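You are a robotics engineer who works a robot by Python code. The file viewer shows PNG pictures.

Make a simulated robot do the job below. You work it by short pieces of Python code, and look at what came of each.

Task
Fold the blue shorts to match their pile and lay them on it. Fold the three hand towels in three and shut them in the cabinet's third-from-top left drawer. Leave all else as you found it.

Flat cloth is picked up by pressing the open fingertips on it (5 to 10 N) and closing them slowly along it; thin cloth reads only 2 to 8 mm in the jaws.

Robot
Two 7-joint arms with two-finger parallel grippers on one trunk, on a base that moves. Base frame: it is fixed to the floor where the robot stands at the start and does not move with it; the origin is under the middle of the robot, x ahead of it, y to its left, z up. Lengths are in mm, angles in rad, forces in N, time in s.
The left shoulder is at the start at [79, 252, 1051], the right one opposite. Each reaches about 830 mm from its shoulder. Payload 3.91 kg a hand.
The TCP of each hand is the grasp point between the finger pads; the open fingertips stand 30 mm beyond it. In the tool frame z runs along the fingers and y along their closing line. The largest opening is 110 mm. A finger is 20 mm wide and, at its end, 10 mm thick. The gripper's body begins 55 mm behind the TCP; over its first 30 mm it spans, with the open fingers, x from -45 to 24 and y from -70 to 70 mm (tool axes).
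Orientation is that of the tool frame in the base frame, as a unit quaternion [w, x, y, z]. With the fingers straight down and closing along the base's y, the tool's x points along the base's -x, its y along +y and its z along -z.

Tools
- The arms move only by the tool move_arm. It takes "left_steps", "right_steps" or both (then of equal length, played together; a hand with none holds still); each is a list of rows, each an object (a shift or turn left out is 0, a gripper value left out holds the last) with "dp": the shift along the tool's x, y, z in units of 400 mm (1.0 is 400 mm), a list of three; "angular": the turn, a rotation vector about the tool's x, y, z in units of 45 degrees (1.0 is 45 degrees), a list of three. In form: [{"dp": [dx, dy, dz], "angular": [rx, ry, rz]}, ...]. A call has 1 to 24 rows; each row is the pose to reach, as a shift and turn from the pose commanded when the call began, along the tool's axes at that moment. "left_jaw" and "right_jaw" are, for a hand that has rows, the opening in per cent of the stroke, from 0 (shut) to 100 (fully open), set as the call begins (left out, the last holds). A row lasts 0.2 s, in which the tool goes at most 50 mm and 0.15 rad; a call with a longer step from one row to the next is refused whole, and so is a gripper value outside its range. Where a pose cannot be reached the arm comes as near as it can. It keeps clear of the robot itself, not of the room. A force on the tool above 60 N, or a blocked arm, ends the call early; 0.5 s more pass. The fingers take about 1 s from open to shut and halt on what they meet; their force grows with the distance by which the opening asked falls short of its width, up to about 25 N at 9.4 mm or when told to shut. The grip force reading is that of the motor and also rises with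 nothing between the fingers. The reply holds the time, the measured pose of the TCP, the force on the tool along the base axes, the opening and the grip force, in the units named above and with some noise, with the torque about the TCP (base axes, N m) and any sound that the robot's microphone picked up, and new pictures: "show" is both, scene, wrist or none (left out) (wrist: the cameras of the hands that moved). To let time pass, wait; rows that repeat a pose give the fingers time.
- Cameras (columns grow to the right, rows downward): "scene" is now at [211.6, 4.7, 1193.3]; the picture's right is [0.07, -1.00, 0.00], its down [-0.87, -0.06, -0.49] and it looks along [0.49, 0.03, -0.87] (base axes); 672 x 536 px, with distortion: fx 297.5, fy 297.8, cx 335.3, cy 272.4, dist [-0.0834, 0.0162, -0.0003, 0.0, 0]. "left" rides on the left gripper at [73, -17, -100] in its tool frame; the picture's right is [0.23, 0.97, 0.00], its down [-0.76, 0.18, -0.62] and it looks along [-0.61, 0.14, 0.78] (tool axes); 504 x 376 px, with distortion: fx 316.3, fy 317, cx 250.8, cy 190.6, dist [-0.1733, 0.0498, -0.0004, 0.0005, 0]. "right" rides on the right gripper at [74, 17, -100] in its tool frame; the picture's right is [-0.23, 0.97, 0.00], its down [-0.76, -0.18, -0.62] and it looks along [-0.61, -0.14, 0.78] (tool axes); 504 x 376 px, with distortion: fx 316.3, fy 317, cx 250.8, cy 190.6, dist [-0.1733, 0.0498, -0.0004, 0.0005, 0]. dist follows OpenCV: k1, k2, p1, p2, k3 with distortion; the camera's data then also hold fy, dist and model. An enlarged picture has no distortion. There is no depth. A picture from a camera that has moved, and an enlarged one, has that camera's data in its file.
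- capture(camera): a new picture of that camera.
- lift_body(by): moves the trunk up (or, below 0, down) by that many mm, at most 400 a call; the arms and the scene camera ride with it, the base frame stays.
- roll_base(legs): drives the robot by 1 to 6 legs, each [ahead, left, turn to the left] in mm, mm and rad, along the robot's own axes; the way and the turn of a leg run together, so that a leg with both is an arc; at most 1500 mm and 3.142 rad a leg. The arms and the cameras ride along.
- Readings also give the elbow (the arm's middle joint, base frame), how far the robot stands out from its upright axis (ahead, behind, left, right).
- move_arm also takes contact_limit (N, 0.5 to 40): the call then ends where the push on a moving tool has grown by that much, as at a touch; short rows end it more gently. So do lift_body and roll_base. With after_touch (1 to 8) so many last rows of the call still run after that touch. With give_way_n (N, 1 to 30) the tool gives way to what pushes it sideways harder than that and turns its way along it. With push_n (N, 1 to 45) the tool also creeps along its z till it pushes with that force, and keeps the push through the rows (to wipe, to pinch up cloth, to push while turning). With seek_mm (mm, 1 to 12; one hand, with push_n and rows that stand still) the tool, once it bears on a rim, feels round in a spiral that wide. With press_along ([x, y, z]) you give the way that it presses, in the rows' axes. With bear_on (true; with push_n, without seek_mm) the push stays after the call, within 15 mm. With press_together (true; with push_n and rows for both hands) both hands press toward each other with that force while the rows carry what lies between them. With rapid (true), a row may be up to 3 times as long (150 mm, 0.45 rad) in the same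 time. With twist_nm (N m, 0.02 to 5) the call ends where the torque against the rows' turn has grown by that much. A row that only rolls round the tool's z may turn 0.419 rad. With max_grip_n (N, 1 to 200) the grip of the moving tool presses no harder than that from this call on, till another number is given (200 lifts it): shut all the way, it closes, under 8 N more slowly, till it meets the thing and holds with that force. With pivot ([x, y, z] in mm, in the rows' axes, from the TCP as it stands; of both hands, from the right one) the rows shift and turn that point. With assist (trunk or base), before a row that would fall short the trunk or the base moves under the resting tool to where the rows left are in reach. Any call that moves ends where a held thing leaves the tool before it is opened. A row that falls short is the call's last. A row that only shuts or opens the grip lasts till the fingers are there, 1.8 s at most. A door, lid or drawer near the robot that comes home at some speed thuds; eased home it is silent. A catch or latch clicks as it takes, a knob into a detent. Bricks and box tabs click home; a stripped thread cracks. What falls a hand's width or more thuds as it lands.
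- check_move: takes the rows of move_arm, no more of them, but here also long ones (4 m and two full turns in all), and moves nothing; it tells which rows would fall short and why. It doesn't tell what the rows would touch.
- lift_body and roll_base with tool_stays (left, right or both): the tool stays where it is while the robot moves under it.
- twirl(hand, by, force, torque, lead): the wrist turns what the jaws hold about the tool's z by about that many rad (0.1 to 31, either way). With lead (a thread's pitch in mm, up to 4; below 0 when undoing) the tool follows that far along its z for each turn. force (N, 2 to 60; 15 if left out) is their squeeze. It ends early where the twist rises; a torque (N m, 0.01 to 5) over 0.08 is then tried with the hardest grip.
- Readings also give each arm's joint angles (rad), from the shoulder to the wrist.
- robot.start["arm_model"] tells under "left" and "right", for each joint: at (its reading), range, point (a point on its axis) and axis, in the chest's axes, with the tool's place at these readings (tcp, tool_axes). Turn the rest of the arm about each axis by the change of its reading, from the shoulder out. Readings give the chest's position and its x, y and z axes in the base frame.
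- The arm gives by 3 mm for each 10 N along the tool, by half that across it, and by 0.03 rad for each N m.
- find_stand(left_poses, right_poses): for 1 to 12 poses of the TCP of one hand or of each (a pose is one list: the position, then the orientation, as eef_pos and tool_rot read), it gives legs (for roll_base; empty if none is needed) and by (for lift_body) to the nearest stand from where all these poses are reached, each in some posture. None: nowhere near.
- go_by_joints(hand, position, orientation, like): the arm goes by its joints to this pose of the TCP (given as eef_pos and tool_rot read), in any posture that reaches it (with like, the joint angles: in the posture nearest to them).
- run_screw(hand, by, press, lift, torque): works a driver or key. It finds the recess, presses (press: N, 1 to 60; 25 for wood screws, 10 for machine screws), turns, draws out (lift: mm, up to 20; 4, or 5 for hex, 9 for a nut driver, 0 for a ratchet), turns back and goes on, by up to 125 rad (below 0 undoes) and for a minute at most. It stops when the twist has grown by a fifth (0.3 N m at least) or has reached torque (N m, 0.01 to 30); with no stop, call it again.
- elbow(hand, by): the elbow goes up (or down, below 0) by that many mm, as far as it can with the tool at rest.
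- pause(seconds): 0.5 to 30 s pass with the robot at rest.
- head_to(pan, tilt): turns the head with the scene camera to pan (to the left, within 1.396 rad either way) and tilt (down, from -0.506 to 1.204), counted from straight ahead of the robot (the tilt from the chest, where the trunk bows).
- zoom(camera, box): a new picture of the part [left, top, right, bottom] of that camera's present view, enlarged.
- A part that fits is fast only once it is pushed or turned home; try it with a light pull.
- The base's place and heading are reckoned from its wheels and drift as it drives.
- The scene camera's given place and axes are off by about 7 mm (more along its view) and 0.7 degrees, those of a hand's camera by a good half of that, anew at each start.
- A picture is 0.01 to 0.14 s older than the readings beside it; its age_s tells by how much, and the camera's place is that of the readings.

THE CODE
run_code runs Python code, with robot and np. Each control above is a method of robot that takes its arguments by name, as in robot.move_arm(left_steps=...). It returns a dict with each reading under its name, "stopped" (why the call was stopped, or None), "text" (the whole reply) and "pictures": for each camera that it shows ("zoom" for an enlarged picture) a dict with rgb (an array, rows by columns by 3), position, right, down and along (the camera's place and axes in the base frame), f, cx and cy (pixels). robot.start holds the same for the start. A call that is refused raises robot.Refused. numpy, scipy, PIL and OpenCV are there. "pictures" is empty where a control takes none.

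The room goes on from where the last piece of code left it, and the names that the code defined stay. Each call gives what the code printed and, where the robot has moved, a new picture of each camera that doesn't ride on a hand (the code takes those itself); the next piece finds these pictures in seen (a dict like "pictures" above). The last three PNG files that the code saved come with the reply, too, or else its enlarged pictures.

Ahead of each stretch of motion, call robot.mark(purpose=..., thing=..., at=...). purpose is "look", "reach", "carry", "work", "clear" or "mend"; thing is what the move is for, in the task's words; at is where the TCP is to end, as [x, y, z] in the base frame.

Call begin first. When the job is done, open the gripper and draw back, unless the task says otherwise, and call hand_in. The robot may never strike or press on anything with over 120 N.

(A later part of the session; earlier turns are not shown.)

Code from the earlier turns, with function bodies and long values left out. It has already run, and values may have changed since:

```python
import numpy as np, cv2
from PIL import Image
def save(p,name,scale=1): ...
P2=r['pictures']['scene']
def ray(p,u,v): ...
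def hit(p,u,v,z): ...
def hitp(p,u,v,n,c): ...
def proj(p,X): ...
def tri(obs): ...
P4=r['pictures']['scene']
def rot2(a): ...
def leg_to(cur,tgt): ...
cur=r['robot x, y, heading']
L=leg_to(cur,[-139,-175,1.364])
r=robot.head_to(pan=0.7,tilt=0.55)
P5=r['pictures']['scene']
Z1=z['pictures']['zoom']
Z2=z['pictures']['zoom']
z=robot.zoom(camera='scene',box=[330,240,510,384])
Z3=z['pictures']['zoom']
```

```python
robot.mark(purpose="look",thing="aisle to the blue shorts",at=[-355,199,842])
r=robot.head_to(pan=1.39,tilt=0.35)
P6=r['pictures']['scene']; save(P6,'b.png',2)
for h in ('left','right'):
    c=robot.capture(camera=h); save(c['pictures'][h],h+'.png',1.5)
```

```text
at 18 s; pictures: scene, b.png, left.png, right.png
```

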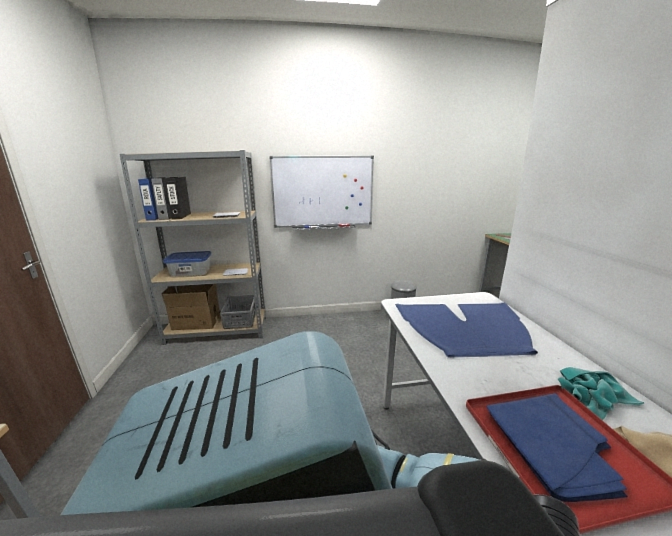

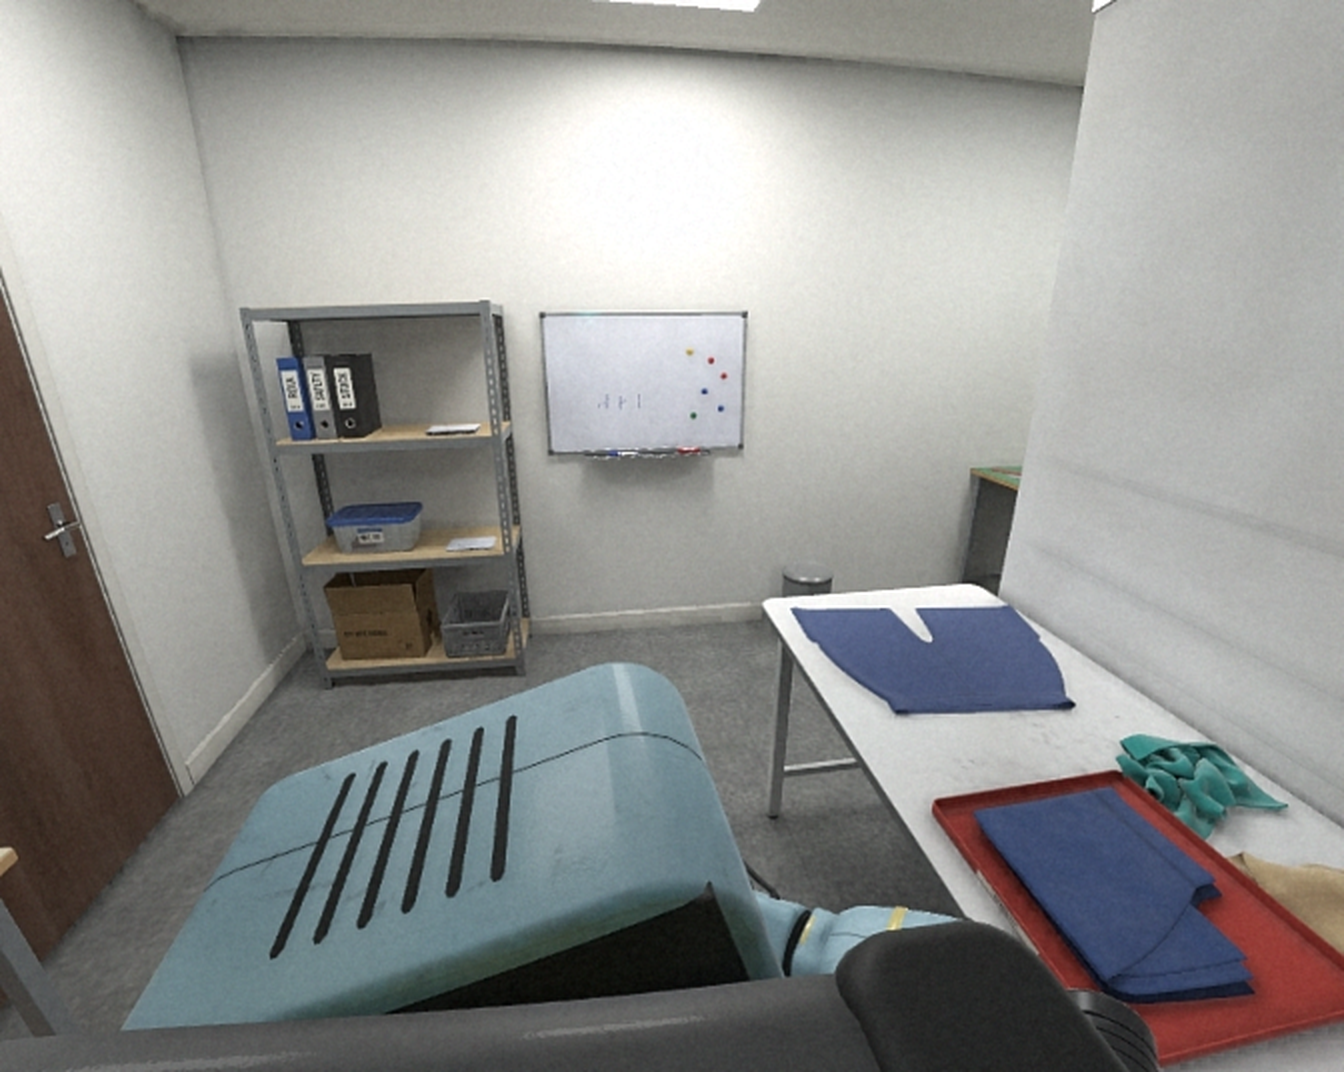

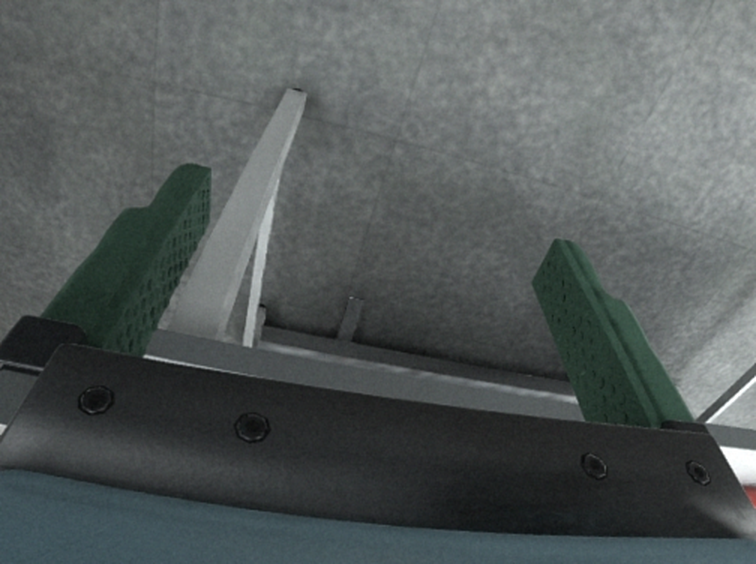

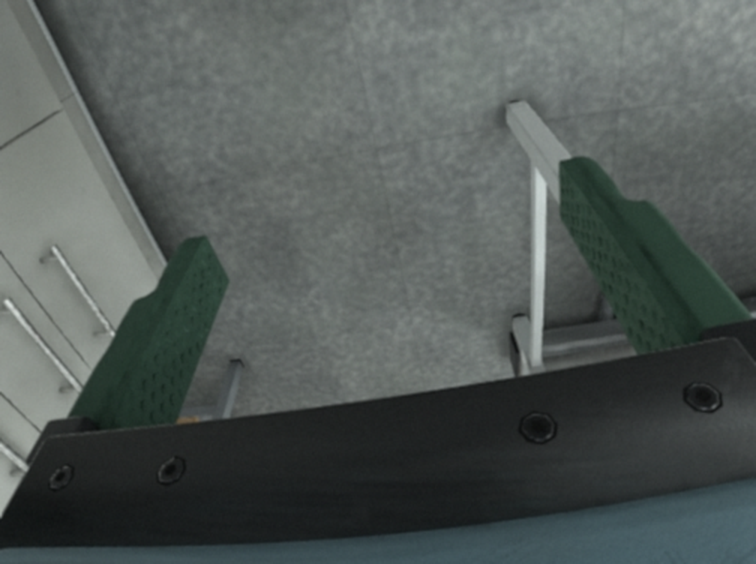

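```python
from scipy.spatial.transform import Rotation as Rot
from scipy.optimize import least_squares
AM=robot.start['arm_model']
def q2R(q): return Rot.from_quat([q[1],q[2],q[3],q[0]]).as_matrix()
def R2q(R):
    x,y,z,w=Rot.from_matrix(R).as_quat(); return [float(w),float(x),float(y),float(z)]
def fk(h,q):
    m=AM[h]; R=np.eye(3); t=np.zeros(3); pts=[]
    for i in range(7):
        a=np.array(m['axis'][i]); p=np.array(m['point'][i])
        pts.append(R@p+t)
        Ri=Rot.from_rotvec(a*(q[i]-m['at'][i])).as_matrix()
        t=t+R@(p-Ri@p); R=R@Ri
    return R@np.array(m['tcp'])+t, R@np.array(m['tool_axes']).T, np.array(pts)
def chest(r): return np.array(r['chest position']), np.array(r['chest axes']).T
c,C=chest(r)
for h in ('left','right'):
    p,R,pts=fk(h,r[h+'_joint angles']); print(c+C@p, r[h+'_eef_pos'], c+C@pts[3])
# table frame
def mkframe(o,a): 
    return dict(o=np.array([o[0],o[1],0.]),R=Rot.from_euler('z',a).as_matrix(),a=a)
TF=mkframe([-156,326],-0.187)   # origin near right corner ; u along the front edge to the right, v into the table
def T2B(x,F=None):
    F=F or TF; return np.array(x,float)@F['R'].T+F['o']
def B2T(x,F=None):
    F=F or TF; return (np.array(x,float)-F['o'])@F['R']
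def topdown(p,u0,u1,v0,v1,z=752,s=1.0,grid=100,name=None,F=None,pts=None):
    us=np.arange(u0,u1,1/s); vs=np.arange(v1,v0,-1/s)
    U,V=np.meshgrid(us,vs); X=T2B(np.stack([U.ravel(),V.ravel(),np.full(U.size,z)],1),F)
    uv=proj(p,X); a=(X-np.array(p['position']))@np.array(p['along'])
    Xc=X-np.array(p['position']); rr=np.hypot(Xc@np.array(p['right']),Xc@np.array(p['down']))/np.maximum(a,1e-6)
    uv[(a<=0)|(rr>1.9)]=-10
    im=cv2.remap(p['rgb'],uv[:,0].reshape(U.shape).astype('f4'),uv[:,1].reshape(U.shape).astype('f4'),cv2.INTER_CUBIC)
    im=np.ascontiguousarray(im)
    if grid:
        ov=im.copy()
        for u in np.arange(np.ceil(u0/grid)*grid,u1,grid):
            x=int(round((u-u0)*s)); cv2.line(ov,(x,0),(x,im.shape[0]),(255,255,0),1)
        for v in np.arange(np.ceil(v0/grid)*grid,v1,grid):
            y=int(round((v1-v)*s)); cv2.line(ov,(0,y),(im.shape[1],y),(255,255,0),1)
        im=cv2.addWeighted(ov,.3,im,.7,0)
        for u in np.arange(np.ceil(u0/grid)*grid,u1,grid):
            cv2.putText(im,str(int(u)),(int((u-u0)*s)+2,12),0,.4,(255,255,0),1)
        for v in np.arange(np.ceil(v0/grid)*grid,v1,grid):
            cv2.putText(im,str(int(v)),(2,int((v1-v)*s)-2),0,.4,(255,255,0),1)
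    if pts is not None:
        for q in pts: cv2.circle(im,(int((q[0]-u0)*s),int((v1-q[1])*s)),4,(255,0,0),1)
    if name: Image.fromarray(im).save(name)
    return im
topdown(P5,-1550,100,-100,780,s=0.8,name='a.png')
topdown(P6,-1550,100,-100,780,s=0.8,name='b.png')
print(B2T([*r['robot x, y, heading'][:2],0]))
```

```text
[-355.6  198.1  841.8] [-355.5, 198.6, 842.2] [-580.3   -8.7 1014.9]
[-45.3 103.5 834.3] [-45.4, 103.9, 834.9] [212.3 -62.2 980.8]
[ 106.  -495.3    0. ]
at 18 s; pictures: a.png, b.png
```

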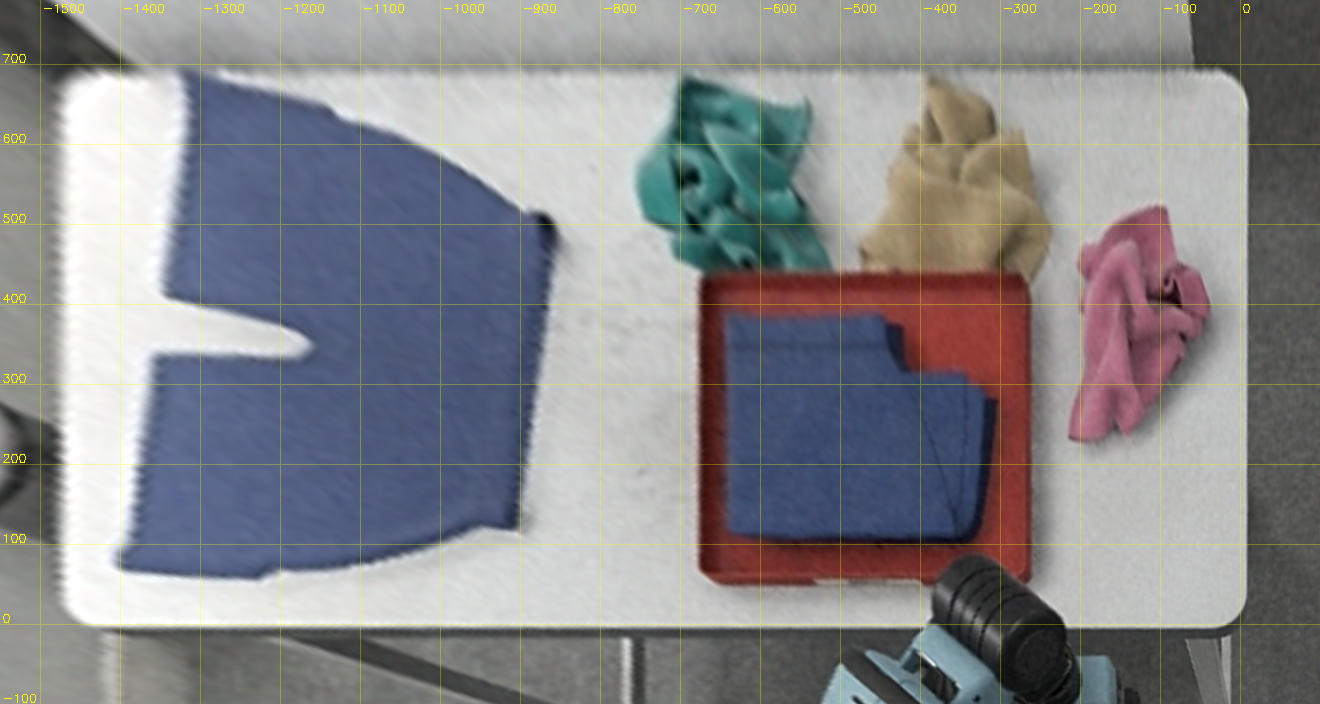

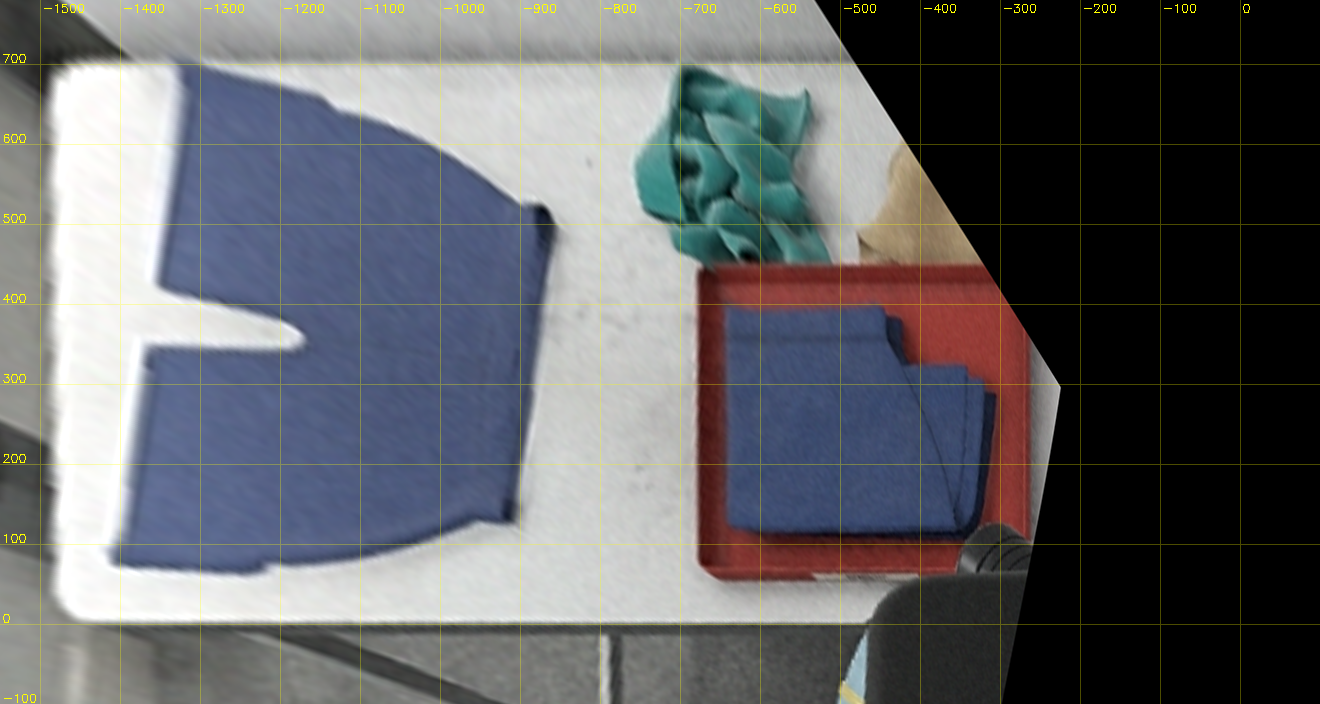

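```python
def stand(u,v,dh=0.):
    p=T2B([u,v,0]); return [p[0],p[1],TF['a']+np.pi/2+dh]
L=leg_to(r['robot x, y, heading'],stand(-1130,-300));print(L)
robot.mark(purpose="reach",thing="blue shorts",at=T2B([-1397,41,841]).tolist())
r=robot.roll_base(legs=[L])
print(r['text'])
r=robot.head_to(pan=-0.2,tilt=0.75)
P7=r['pictures']['scene']
topdown(P7,-1550,100,-100,780,s=0.8,name='a.png')
print(B2T([*r['robot x, y, heading'][:2],0]))
```

```text
[216.441509771616, 1232.5740378517285, -0.034203673205103424]
t: 29.1
left_eef_pos: [-1512.7, 642.3, 842.4]
left_tool_rot: [-0.007, -0.631, 0.776, 0.001]
left_wrist_force: [0.0, -0.1, 0.1]
left_ft_torque: [0.02, 0.0, -0.01]
left_finger_gap: 110.0
left_finger_force: 0.1
left_joint angles: [0.422, 0.721, -0.654, 1.953, 0.752, -1.712, 0.742]
left_elbow: [-1748.0, 447.1, 1014.8]
right_eef_pos: [-1207.8, 531.5, 835.2]
right_tool_rot: [0.002, -0.633, 0.774, 0.003]
right_wrist_force: [0.4, -0.1, 0.1]
right_ft_torque: [0.02, 0.06, 0.0]
right_finger_gap: 110.0
right_finger_force: 0.1
right_joint angles: [0.628, 0.328, -1.127, 1.897, 0.6, -1.789, 1.206]
right_elbow: [-958.9, 352.1, 981.0]
trunk travel left (down, up): [-513.0, 1.0]
robot x, y, heading: [-1321.5, 258.5, 1.362]
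stands out: [400.0, 280.0, 540.0, 400.0]
chest position: [-1323.7, 237.2, 1261.5]
chest axes: [[0.2025, 0.9711, -0.1265], [-0.9789, 0.2042, 0.0003], [0.0261, 0.1237, 0.992]]
head pan, tilt: [1.389, 0.351]
[-1132.7  -282.9     0. ]
at 31 s; pictures: scene, a.png
```

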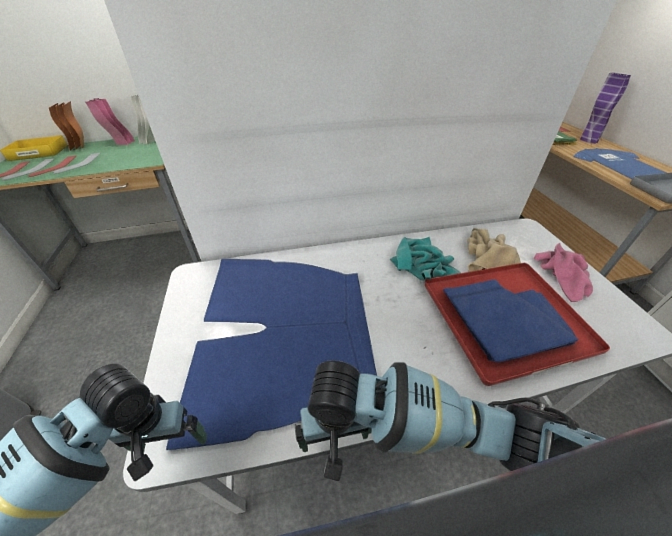

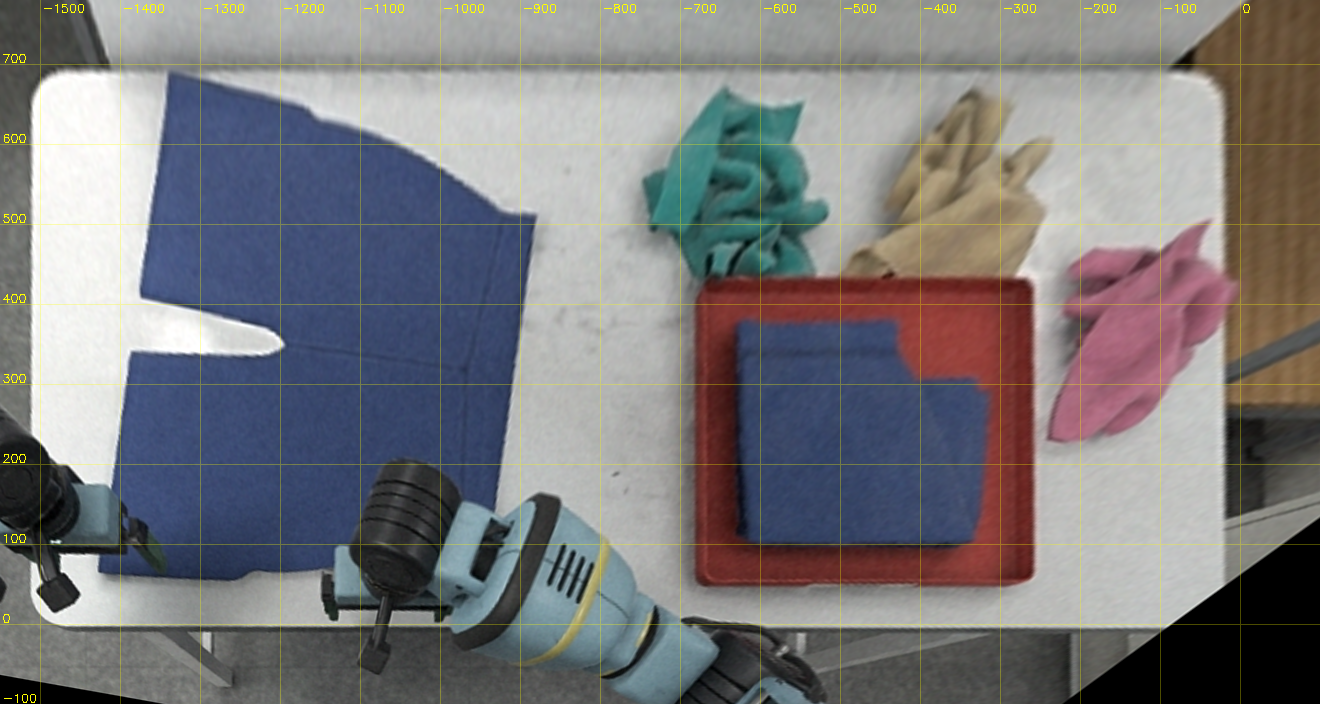

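```python
def zoom(box,cam='scene',name=None,s=1.5):
    z=robot.zoom(camera=cam,box=[float(b) for b in box])['pictures']['zoom']
    if name: save(z,name,s)
    return z
Zp=zoom([420,250,615,395],name='z1.png')
topdown(Zp,-720,-230,20,470,z=775,s=2,grid=50,name='a.png')
Zs=zoom([140,240,400,470])
topdown(Zs,-1520,-820,0,720,z=753,s=1.4,grid=50,name='b.png')
print(tri([(P5,297,316),(P6,488,405),(P7,492,360)]))
for z in (750,760,770,780): print(z,[B2T(hit(p,*uv,z)) for p,uv in ((Z1,(152/1.5,298/1.5)),(Z1,(428/1.5,120/1.5)),(Z1,(648/1.5,232/1.5)),(Z1,(720/1.5,356/1.5)),(Z1,(498/1.5,528/1.5)))])
```

```text
(array([-748.6,  552.4,  763. ]), [3.8, 7.7, 7.8])
750 [array([-637.9,  118.4,  750. ]), array([-639.7,  388.6,  750. ]), array([-442.9,  386.1,  750. ]), array([-340. ,  313.9,  750. ]), array([-354. ,  116.2,  750. ])]
760 [array([-628.3,  110.9,  760. ]), array([-630.1,  377.3,  760. ]), array([-436.1,  374.9,  760. ]), array([-334.7,  303.6,  760. ]), array([-348.4,  108.8,  760. ])]
770 [array([-618.8,  103.4,  770. ]), array([-620.6,  366.1,  770. ]), array([-429.3,  363.6,  770. ]), array([-329.3,  293.4,  770. ]), array([-342.9,  101.3,  770. ])]
780 [array([-609.2,   96. ,  780. ]), array([-611. ,  354.8,  780. ]), array([-422.4,  352.4,  780. ]), array([-323.9,  283.2,  780. ]), array([-337.3,   93.9,  780. ])]
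at 31 s; pictures: z1.png, a.png, b.png
```

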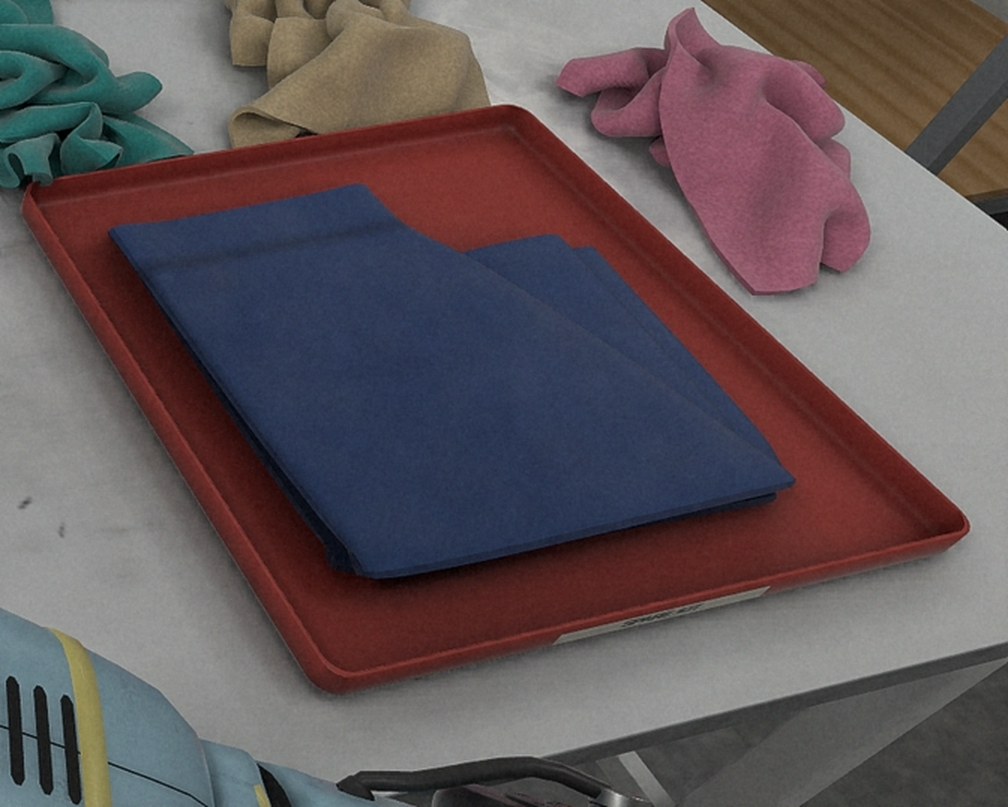

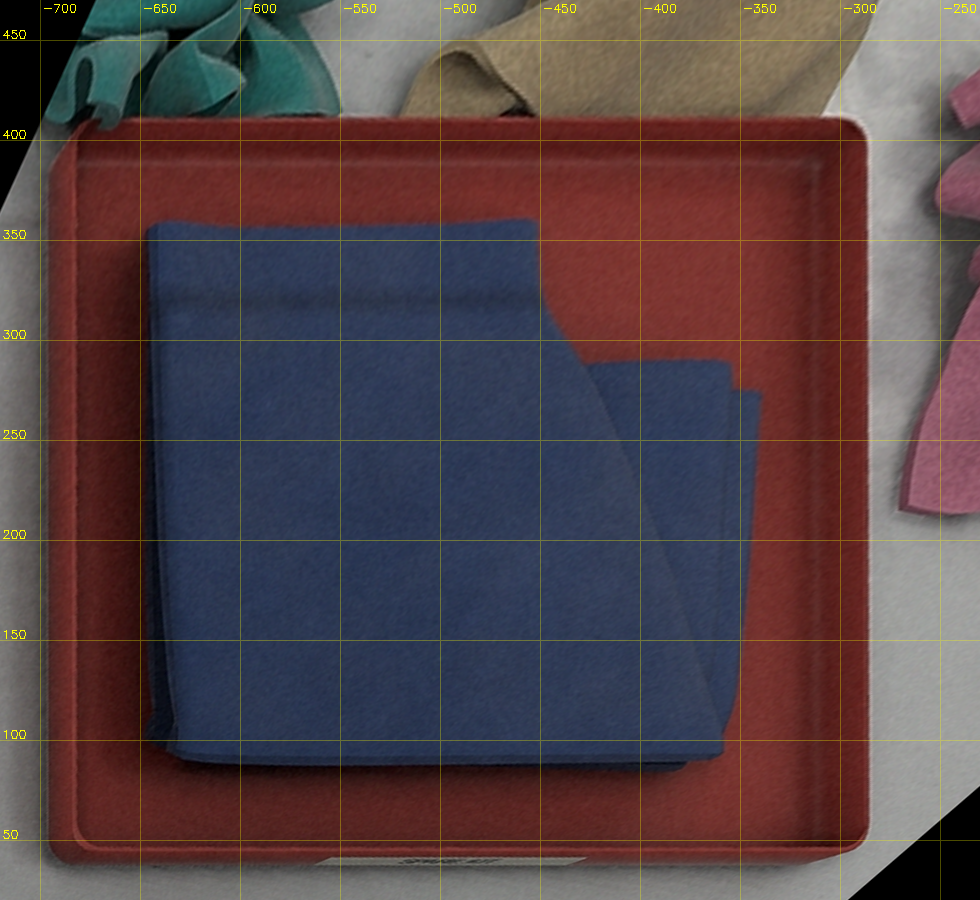

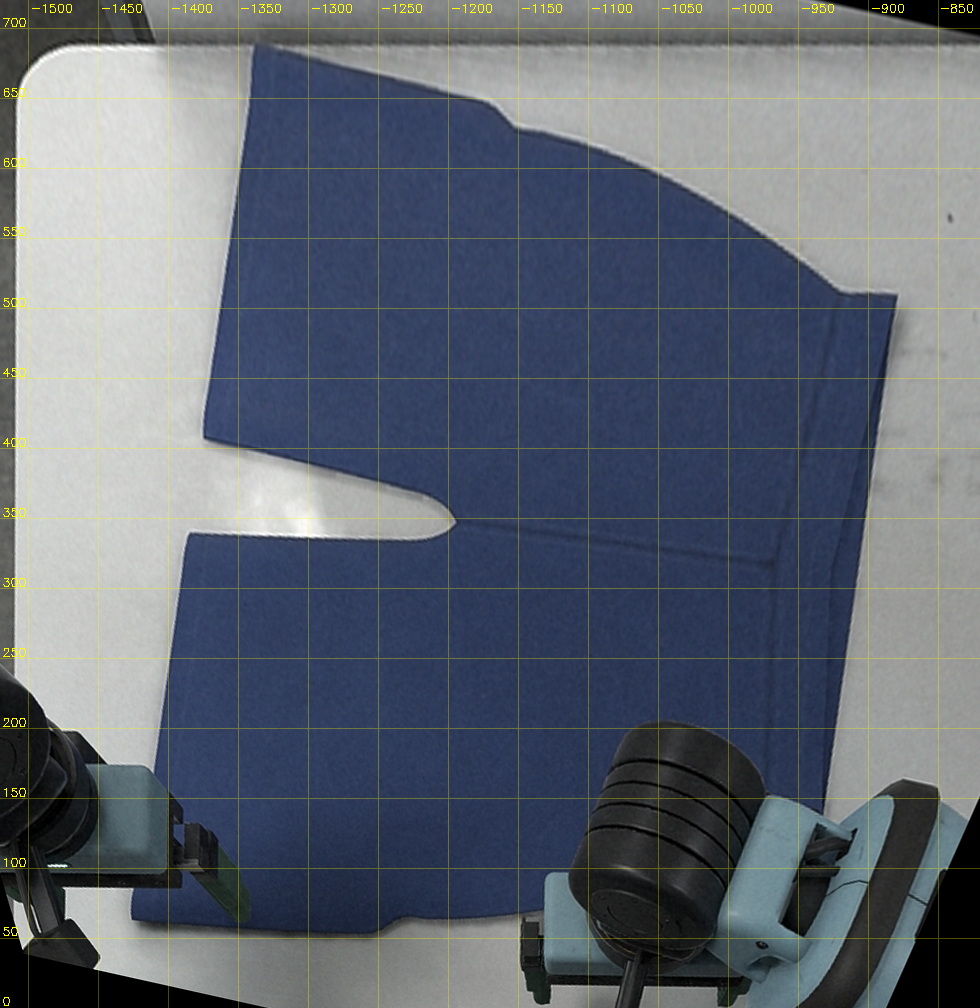

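```python
def cap(cam,name=None,s=1.5):
    global r
    r=robot.capture(camera=cam); p=r['pictures'][cam]
    if name: save(p,name,s)
    return p
HL=cap('left','left.png',2);HR=cap('right','right.png',2)
Zq=zoom([155,395,305,475],name='z1.png')
print(r.keys())
```

```text
dict_keys(['stopped', 'text', 'taken', 'pictures'])
at 31 s; pictures: left.png, right.png, z1.png
```

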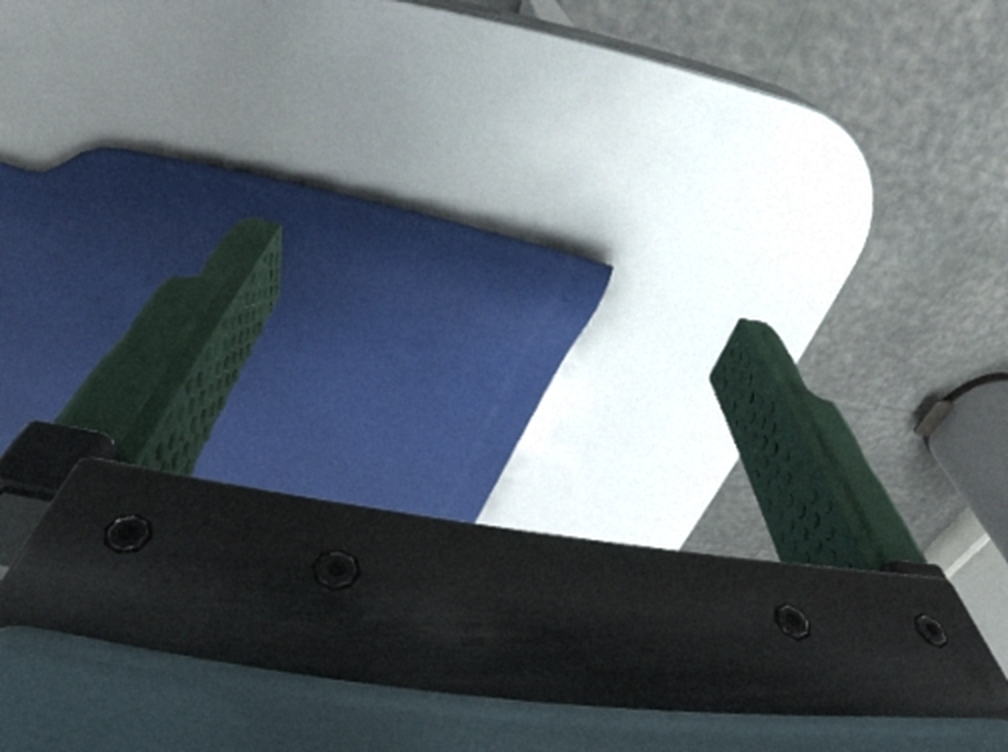

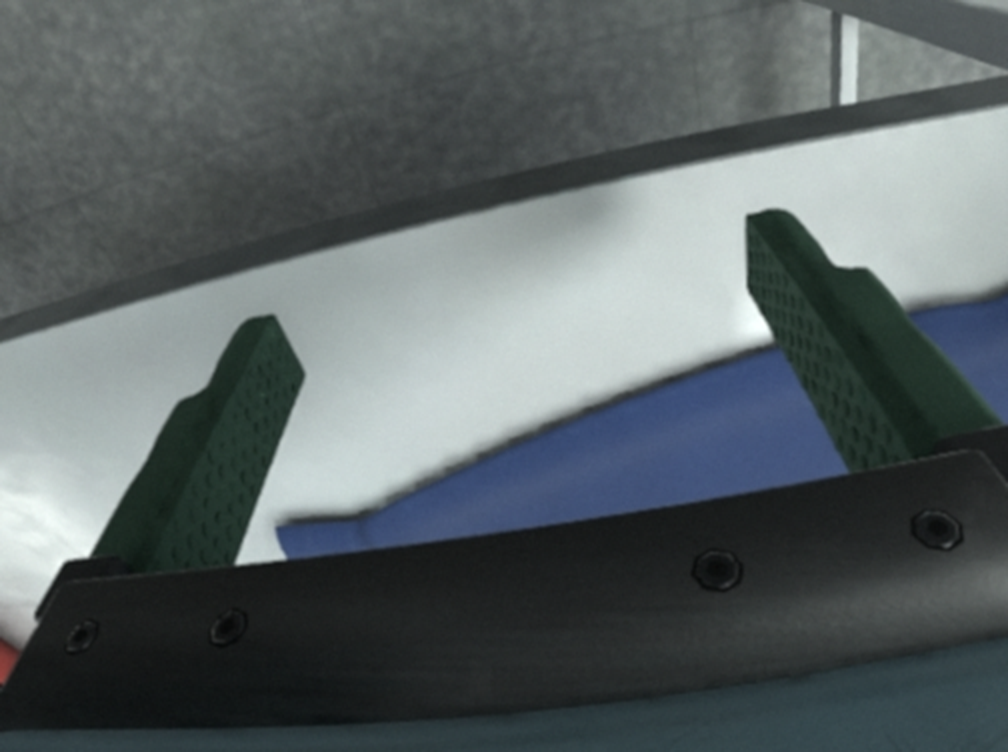

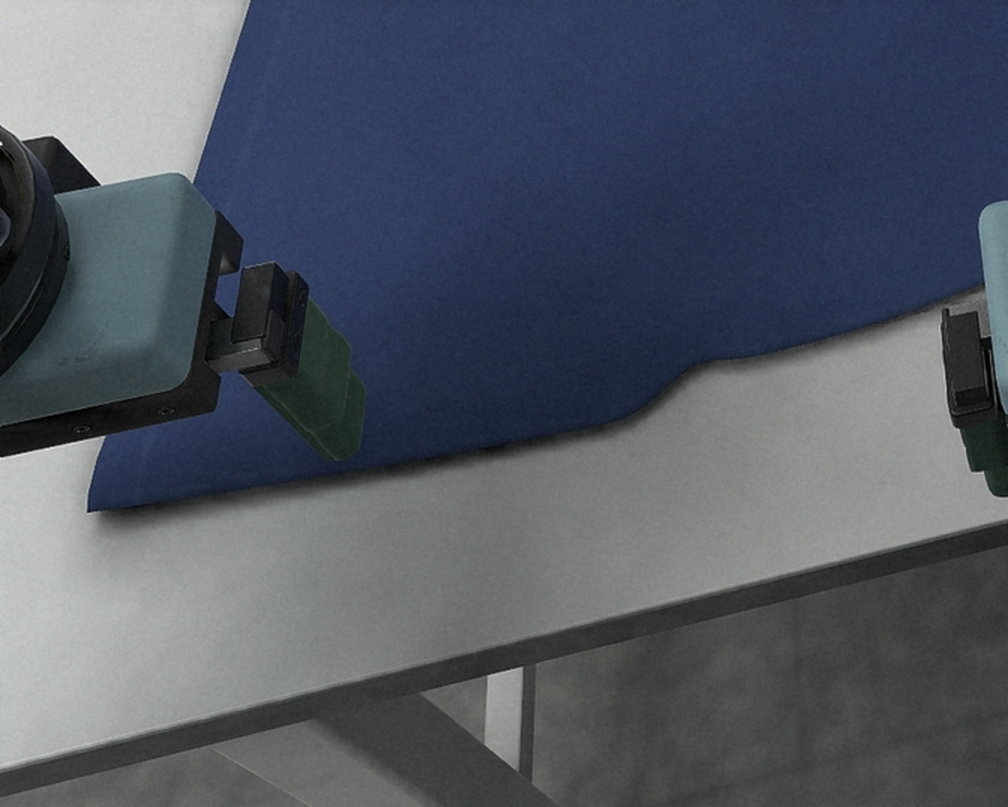

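```python
from scipy.spatial.transform import Slerp
def cap(cam,name=None,s=1.5):
    p=robot.capture(camera=cam)['pictures'][cam]
    if name: save(p,name,s)
    return p
S=robot.pause(seconds=0.5)
def upd(x):
    global S
    if 'left_eef_pos' in x: S=x
    return x
def pose(h):  # in table frame
    return B2T(S[h+'_eef_pos']), TF['R'].T@q2R(S[h+'_tool_rot'])
def ori(yaw=0,fwd=0,side=0):
    # table frame. yaw 0: tool x toward the robot (-v), closing along u. yaw ccw (deg). fwd: fingers lean to +v ; side: fingers lean to +u
    R0=np.array([[0,-1,0],[-1,0,0],[0,0,-1.]]).T
    R=Rot.from_euler('z',yaw,degrees=True).as_matrix()@R0
    t=np.radians([fwd,-side,0])
    return Rot.from_rotvec(t).as_matrix()@R
def st():
    for h in ('left','right'):
        p,R=pose(h); print(h,'tcp',p,'tip',p+30*R[:,2],'z',np.round(R[:,2]*100),'x',np.round(R[:,0]*100),'gap',S[h+'_finger_gap'],'gf',S[h+'_finger_force'],'F',np.array(S[h+'_wrist_force'])@TF['R'],'q',S[h+'_joint angles'])
    b=S['robot x, y, heading']; print('t',S['t'],'stopped',S.get('stopped'),'base',B2T([b[0],b[1],0])[:2],round(b[2]-TF['a']-np.pi/2,3),'chest',B2T(S['chest position']),'pitch',round(np.arcsin(-S['chest axes'][0][2]),3),'out',S['stands out'])
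def ik(h,p,R,q0=None,cp=None,w=0.02):
    c,C=cp if cp else chest(S)
    pb=C.T@(T2B(p)-c); Rb=C.T@TF['R']@R
    rg=np.array(AM[h]['range']); q0=np.clip(np.array(q0 if q0 is not None else S[h+'_joint angles']),rg[:,0]+.03,rg[:,1]-.03)
    def f(q):
        pp,RR,_=fk(h,q); return np.r_[(pp-pb)/100,2*Rot.from_matrix(RR@Rb.T).as_rotvec(),w*(q-q0)]
    s=least_squares(f,q0,bounds=(rg[:,0]+.02,rg[:,1]-.02)); e=f(s.x)
    return s.x,np.linalg.norm(e[:3])*100,np.linalg.norm(e[3:6])/2
def chest_at(z,b=None):
    b=b or S['robot x, y, heading']
    x=np.interp(z,[960,1061.6,1261.4],[100,59.8,-18]); pt=np.interp(z,[960,1061.6,1261.4],[.8,.575,.127])
    Rz=Rot.from_euler('z',b[2]).as_matrix()
    return np.array([b[0],b[1],0])+Rz@np.array([x,0,z]), Rz@Rot.from_euler('y',pt).as_matrix()
st()
X,e=tri([(HL,611/2,267/2),(Zq,88/1.5,512/1.5)]);print(B2T(X),e)
for z in (750,757): print(B2T(hit(HL,611/2,267/2,z)),B2T(hit(HR,278/2,526/2,z)),B2T(hit(HR,356/2,516/2,z)),B2T(hit(HL,100/2,149/2,z)),B2T(hit(HL,478/2,520/2,z)))
np.set_printoptions(precision=2,suppress=True)
for zc in (1061,1120,1180):
  cp=chest_at(zc)
  for yl in (90,-90):
    print('chest',zc,'yaw',yl)
    for h,y,pts in (('left',yl,[([-1400,80,782],0),([-1400,60,1110],30),([-1400,160,1070],20),([-1400,450,790],15)]),('right',-yl,[([-950,135,782],0),([-950,100,980],20),([-950,350,790],0)])):
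        q=None
        for p,f in pts:
            q,e1,e2=ik(h,p,ori(y,f),q,cp); print('  ',h,p,q,round(e1,1),round(e2,3))
```

```text
left tcp [-1392.2    58.7   842.3] tip [-1392.5    58.4   812.3] z [  -1.   -1. -100.] x [  -2. -100.    1.] gap 110.0 gf 0.0 F [0.  0.  0.1] q [0.422, 0.721, -0.654, 1.953, 0.752, -1.712, 0.742]
right tcp [-1072.      6.5   835.2] tip [-1072.1     6.7   805.2] z [  -0.    1. -100.] x [  -1. -100.   -1.] gap 110.0 gf 0.0 F [ 0.4 -0.   0.1] q [0.628, 0.328, -1.127, 1.897, 0.6, -1.789, 1.206]
t 31.7 stopped None base [-1132.7  -282.9] -0.022 chest [-1131.3  -304.1  1261.5] pitch 0.127 out [400.0, 280.0, 540.0, 400.0]
[-1429.8    68.3   754.6] [6.7, 6.7]
[-1435.8    76.8   750. ] [-929.6  137.8  750. ] [-970.2  138.9  750. ] [-1262.4    66.3   750. ] [-1415.9   217.1   750. ]
[-1433.6    73.5   757. ] [-935.6  130.1  757. ] [-974.7  131.1  757. ] [-1266.4    63.4   757. ] [-1414.5   208.7   757. ]
chest 1061 yaw 90
   left [-1400, 80, 782] [ 0.97  0.91 -0.51  2.39  1.11 -1.99  2.61] 0.1 0.0
   left [-1400, 60, 1110] [ 2.44  1.1  -0.85  2.43  1.91 -1.99  2.95] 0.1 0.0
   left [-1400, 160, 1070] [ 2.28  1.02 -1.03  2.16  1.68 -1.94  2.72] 0.0 0.0
   left [-1400, 450, 790] [ 1.94  0.46 -1.38  0.86  1.26 -1.29  2.  ] 0.1 0.0
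   right [-950, 135, 782] [ 1.35  0.63 -0.89  2.13  1.08 -1.99  2.73] 0.0 0.0
   right [-950, 100, 980] [ 1.93  0.76 -0.9   2.42  1.49 -1.99  2.98] 12.5 0.082
   right [-950, 350, 790] [ 1.84  0.37 -1.22  1.15  1.21 -1.66  2.26] 0.1 0.0
chest 1061 yaw -90
   left [-1400, 80, 782] [ 1.01  0.95 -0.56  2.39  1.14 -1.94 -0.5 ] 0.0 0.0
   left [-1400, 60, 1110] [ 2.44  1.1  -0.85  2.43  1.91 -1.99 -0.19] 0.0 0.0
   left [-1400, 160, 1070] [ 2.28  1.02 -1.03  2.16  1.68 -1.94 -0.42] 0.0 0.0
   left [-1400, 450, 790] [ 1.94  0.46 -1.38  0.86  1.26 -1.29 -1.14] 0.1 0.0
   right [-950, 135, 782] [ 1.37  0.64 -0.92  2.13  1.1  -1.97 -0.4 ] 0.0 0.0
   right [-950, 100, 980] [ 2.02  0.74 -0.98  2.44  1.52 -1.99 -0.01] 0.0 0.0
   right [-950, 350, 790] [ 1.87  0.38 -1.28  1.15  1.26 -1.63 -0.87] 0.1 0.0
chest 1120 yaw 90
   left [-1400, 80, 782] [ 0.66  0.72 -0.41  2.24  0.84 -1.99  2.38] 0.0 0.0
   left [-1400, 60, 1110] [ 1.96  1.09 -0.72  2.49  1.71 -1.99  2.91] 7.0 0.032
   left [-1400, 160, 1070] [ 1.85  0.99 -0.89  2.19  1.48 -1.93  2.68] 0.0 0.0
   left [-1400, 450, 790] [ 1.72  0.24 -1.21  0.43  1.14 -1.17  1.77] 0.3 0.001
   right [-950, 135, 782] [ 1.    0.5  -0.74  1.99  0.8  -1.99  2.49] 0.0 0.0
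   right [-950, 100, 980] [ 1.61  0.73 -0.94  2.42  1.24 -1.99  2.98] 2.3 0.016
   right [-950, 350, 790] [ 1.62  0.26 -1.16  0.91  1.09 -1.56  2.12] 0.1 0.0
chest 1120 yaw -90
   left [-1400, 80, 782] [ 0.86  0.94 -0.7   2.24  1.   -1.77 -0.59] 0.0 0.0
   left [-1400, 60, 1110] [ 1.96  1.09 -0.72  2.49  1.71 -1.99 -0.23] 6.9 0.032
   left [-1400, 160, 1070] [ 1.85  0.99 -0.89  2.19  1.48 -1.93 -0.46] 0.0 0.0
   left [-1400, 450, 790] [ 1.72  0.24 -1.21  0.43  1.14 -1.17 -1.37] 0.3 0.001
   right [-950, 135, 782] [ 1.22  0.65 -1.04  1.99  1.   -1.78 -0.49] 0.0 0.0
   right [-950, 100, 980] [ 1.63  0.73 -0.97  2.43  1.25 -1.99 -0.13] 0.0 0.0
   right [-950, 350, 790] [ 1.63  0.26 -1.18  0.9   1.11 -1.55 -1.02] 0.1 0.0
chest 1180 yaw 90
   left [-1400, 80, 782] [ 0.39  0.43 -0.24  2.06  0.48 -1.99  2.03] 0.0 0.0
   left [-1400, 60, 1110] [ 1.48  1.05 -0.61  2.49  1.46 -1.99  2.82] 15.1 0.072
   left [-1400, 160, 1070] [ 1.43  0.94 -0.77  2.19  1.26 -1.91  2.6 ] 0.0 0.0
   left [-1400, 450, 790] [ 1.52  0.12 -1.02  0.19  0.98 -0.97  1.65] 21.0 0.079
   right [-950, 135, 782] [ 0.66  0.26 -0.49  1.8   0.42 -1.97  2.12] 0.0 0.0
   right [-950, 100, 980] [ 1.2   0.68 -0.89  2.36  0.95 -1.99  2.82] 0.0 0.0
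   right [-950, 350, 790] [ 1.46  0.03 -0.99  0.4   0.9  -1.39  1.86] 0.3 0.001
chest 1180 yaw -90
   left [-1400, 80, 782] [ 0.73  0.9  -0.83  2.06  0.9  -1.62 -0.67] 0.0 0.0
   left [-1400, 60, 1110] [ 1.48  1.05 -0.61  2.49  1.46 -1.99 -0.32] 15.1 0.072
   left [-1400, 160, 1070] [ 1.43  0.94 -0.77  2.19  1.26 -1.91 -0.54] 0.0 0.0
   left [-1400, 450, 790] [ 1.52  0.12 -1.02  0.19  0.98 -0.97 -1.49] 21.0 0.079
   right [-950, 135, 782] [ 1.09  0.62 -1.16  1.8   0.94 -1.61 -0.56] 0.0 0.0
   right [-950, 100, 980] [ 1.29  0.73 -0.98  2.36  1.   -1.92 -0.27] 0.0 0.0
   right [-950, 350, 790] [ 1.48  0.04 -1.07  0.4   0.97 -1.37 -1.28] 0.3 0.001
at 32 s; pictures: scene
```

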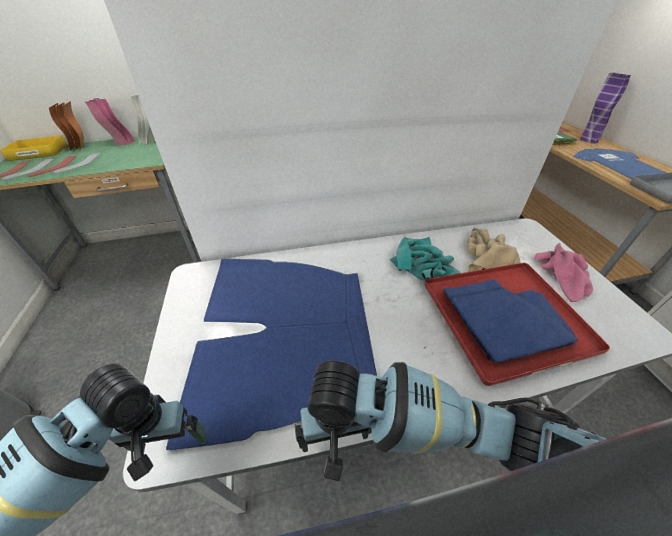

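```python
from scipy.interpolate import PchipInterpolator
def plan(L=None,R=None,step=40,ang=0.12,n=None,hold=0):
    keys={h:k for h,k in (('left',L),('right',R)) if k}
    K=max(len(k) for k in keys.values()); P={};O={}
    for h,k in keys.items():
        assert len(k)==K
        p0,R0=pose(h); ps=[p0];os=[R0]
        for p,o in k:
            ps.append(np.array(p,float) if p is not None else ps[-1]); os.append(o if o is not None else os[-1])
        P[h]=np.array(ps);O[h]=Rot.from_matrix(np.array(os))
    d=np.zeros(K)
    for h in keys:
        d=np.maximum(d,np.linalg.norm(np.diff(P[h],axis=0),axis=1)/step)
        d=np.maximum(d,(O[h][:-1].inv()*O[h][1:]).magnitude()/ang)
    d=np.maximum(d,0.05); t=np.r_[0,np.cumsum(d)]
    N=n or max(1,int(np.ceil(t[-1])))
    while True:
        ts=np.linspace(0,t[-1],N+1); out={}; ok=True
        for h in keys:
            pp=PchipInterpolator(t,P[h])(ts) if K>1 else P[h][0]+np.outer(ts/t[-1],P[h][1]-P[h][0])
            oo=Slerp(t,O[h])(np.clip(ts,0,t[-1]))
            if np.linalg.norm(np.diff(pp,axis=0),axis=1).max()>48 or (oo[:-1].inv()*oo[1:]).magnitude().max()>0.143: ok=False
            out[h]=[(pp[i],oo[i].as_matrix()) for i in range(1,N+1)]
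            out[h]+= [out[h][-1]]*hold
        if ok: return out
        N+=1
def rows(h,seq):
    p0,R0=pose(h)
    return [dict(dp=(R0.T@(p-p0)/400).tolist(),angular=(Rot.from_matrix(R0.T@o).as_rotvec()/(np.pi/4)).tolist()) for p,o in seq]
def check(L=None,R=None,**k):
    pl=plan(L,R,**k); N=len(next(iter(pl.values()))); idx=np.unique(np.round(np.linspace(0,N-1,min(N,24))).astype(int))
    c=robot.check_move(**{h+'_steps':rows(h,[s[i] for i in idx]) for h,s in pl.items()})
    print('rows',N,c['text'][:900]); return c
def go(L=None,R=None,lj=None,rj=None,step=40,ang=0.12,n=None,hold=0,quiet=False,**kw):
    pl=plan(L,R,step,ang,n,hold); N=len(next(iter(pl.values())))
    nc=int(np.ceil(N/24)); cuts=np.round(np.linspace(0,N,nc+1)).astype(int)
    for a,b in zip(cuts[:-1],cuts[1:]):
        args={h+'_steps':rows(h,s[a:b]) for h,s in pl.items()}
        if lj is not None and a==0: args['left_jaw']=lj
        if rj is not None and a==0: args['right_jaw']=rj
        x=upd(robot.move_arm(**args,**kw))
        if x['stopped']: print('STOPPED',x['stopped']); break
    ex=[l for l in x['text'].split('\n') if not l.startswith(('t:','left_','right_','trunk travel','robot x','stands out','chest ','head pan'))]
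    if ex: print('TEXT',ex)
    for h,s in pl.items():
        p,Rr=pose(h); e=np.linalg.norm(p-s[-1][0]); ea=Rot.from_matrix(Rr.T@s[-1][1]).magnitude()
        if (e>4 or ea>.04) and 'push_n' not in kw: print('off target',h,p-s[-1][0],round(ea,3))
    if not quiet: st()
    return x
def mark(purpose,thing,p): robot.mark(purpose=purpose,thing=thing,at=[float(a) for a in T2B(p)])
np.set_printoptions(precision=1,suppress=True)
gL=np.array([-1406,89,0.]); gR=np.array([-955,148,0.])
Lk=[(gL+[0,0,815],ori(-97))]; Rk=[(gR+[0,0,815],ori(83))]
check(Lk,Rk)
mark('reach','blue shorts',gL+[0,0,815])
go(Lk,Rk,lj=46,rj=46)
upd(robot.lift_body(by=-170,tool_stays='both')); st()
HL=cap('left','left.png',2);HR=cap('right','right.png',2)
```

```text
rows 14 every row is in reach
TEXT ["left joints allow a turn about the tool's z of: [2.269, -4.712]", "right joints allow a turn about the tool's z of: [4.363, -2.618]"]
left tcp [-1405.9    88.9   815.1] tip [-1406.1    88.9   785.1] z [  -0.   -0. -100.] x [-99.  12.   0.] gap 50.2 gf 0.0 F [ 0.2 -0.2  0.1] q [0.67, 0.833, -0.993, 1.789, 0.899, -1.454, -0.878]
right tcp [-954.3  148.   815.3] tip [-954.3  147.8  785.3] z [   0.   -0. -100.] x [ 99. -13.   0.] gap 50.8 gf 0.0 F [ 0.4 -0.   0.2] q [0.977, 0.522, -1.276, 1.489, 0.97, -1.431, -0.545]
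t 34.9 stopped None base [-1132.7  -282.9] -0.022 chest [-1131.2  -304.   1261.5] pitch 0.127 out [500.0, 280.0, 560.0, 470.0]
left tcp [-1405.9    89.1   816.1] tip [-1405.9    89.    786.1] z [   0.   -0. -100.] x [-99.  12.  -0.] gap 50.2 gf 0.1 F [ 0.2 -0.3  0.1] q [1.094, 1.002, -0.66, 2.332, 1.194, -1.873, -0.642]
right tcp [-954.3  147.6  815.8] tip [-954.2  147.6  785.8] z [   0.    0. -100.] x [ 99. -13.   0.] gap 50.8 gf 0.1 F [0.4 0.1 0.1] q [1.457, 0.651, -1.021, 2.061, 1.154, -1.894, -0.265]
t 37.8 stopped None base [-1132.7  -282.9] -0.022 chest [-1130.   -230.9  1089.7] pitch 0.544 out [500.0, 310.0, 600.0, 510.0]
at 38 s; pictures: scene, left.png, right.png
```

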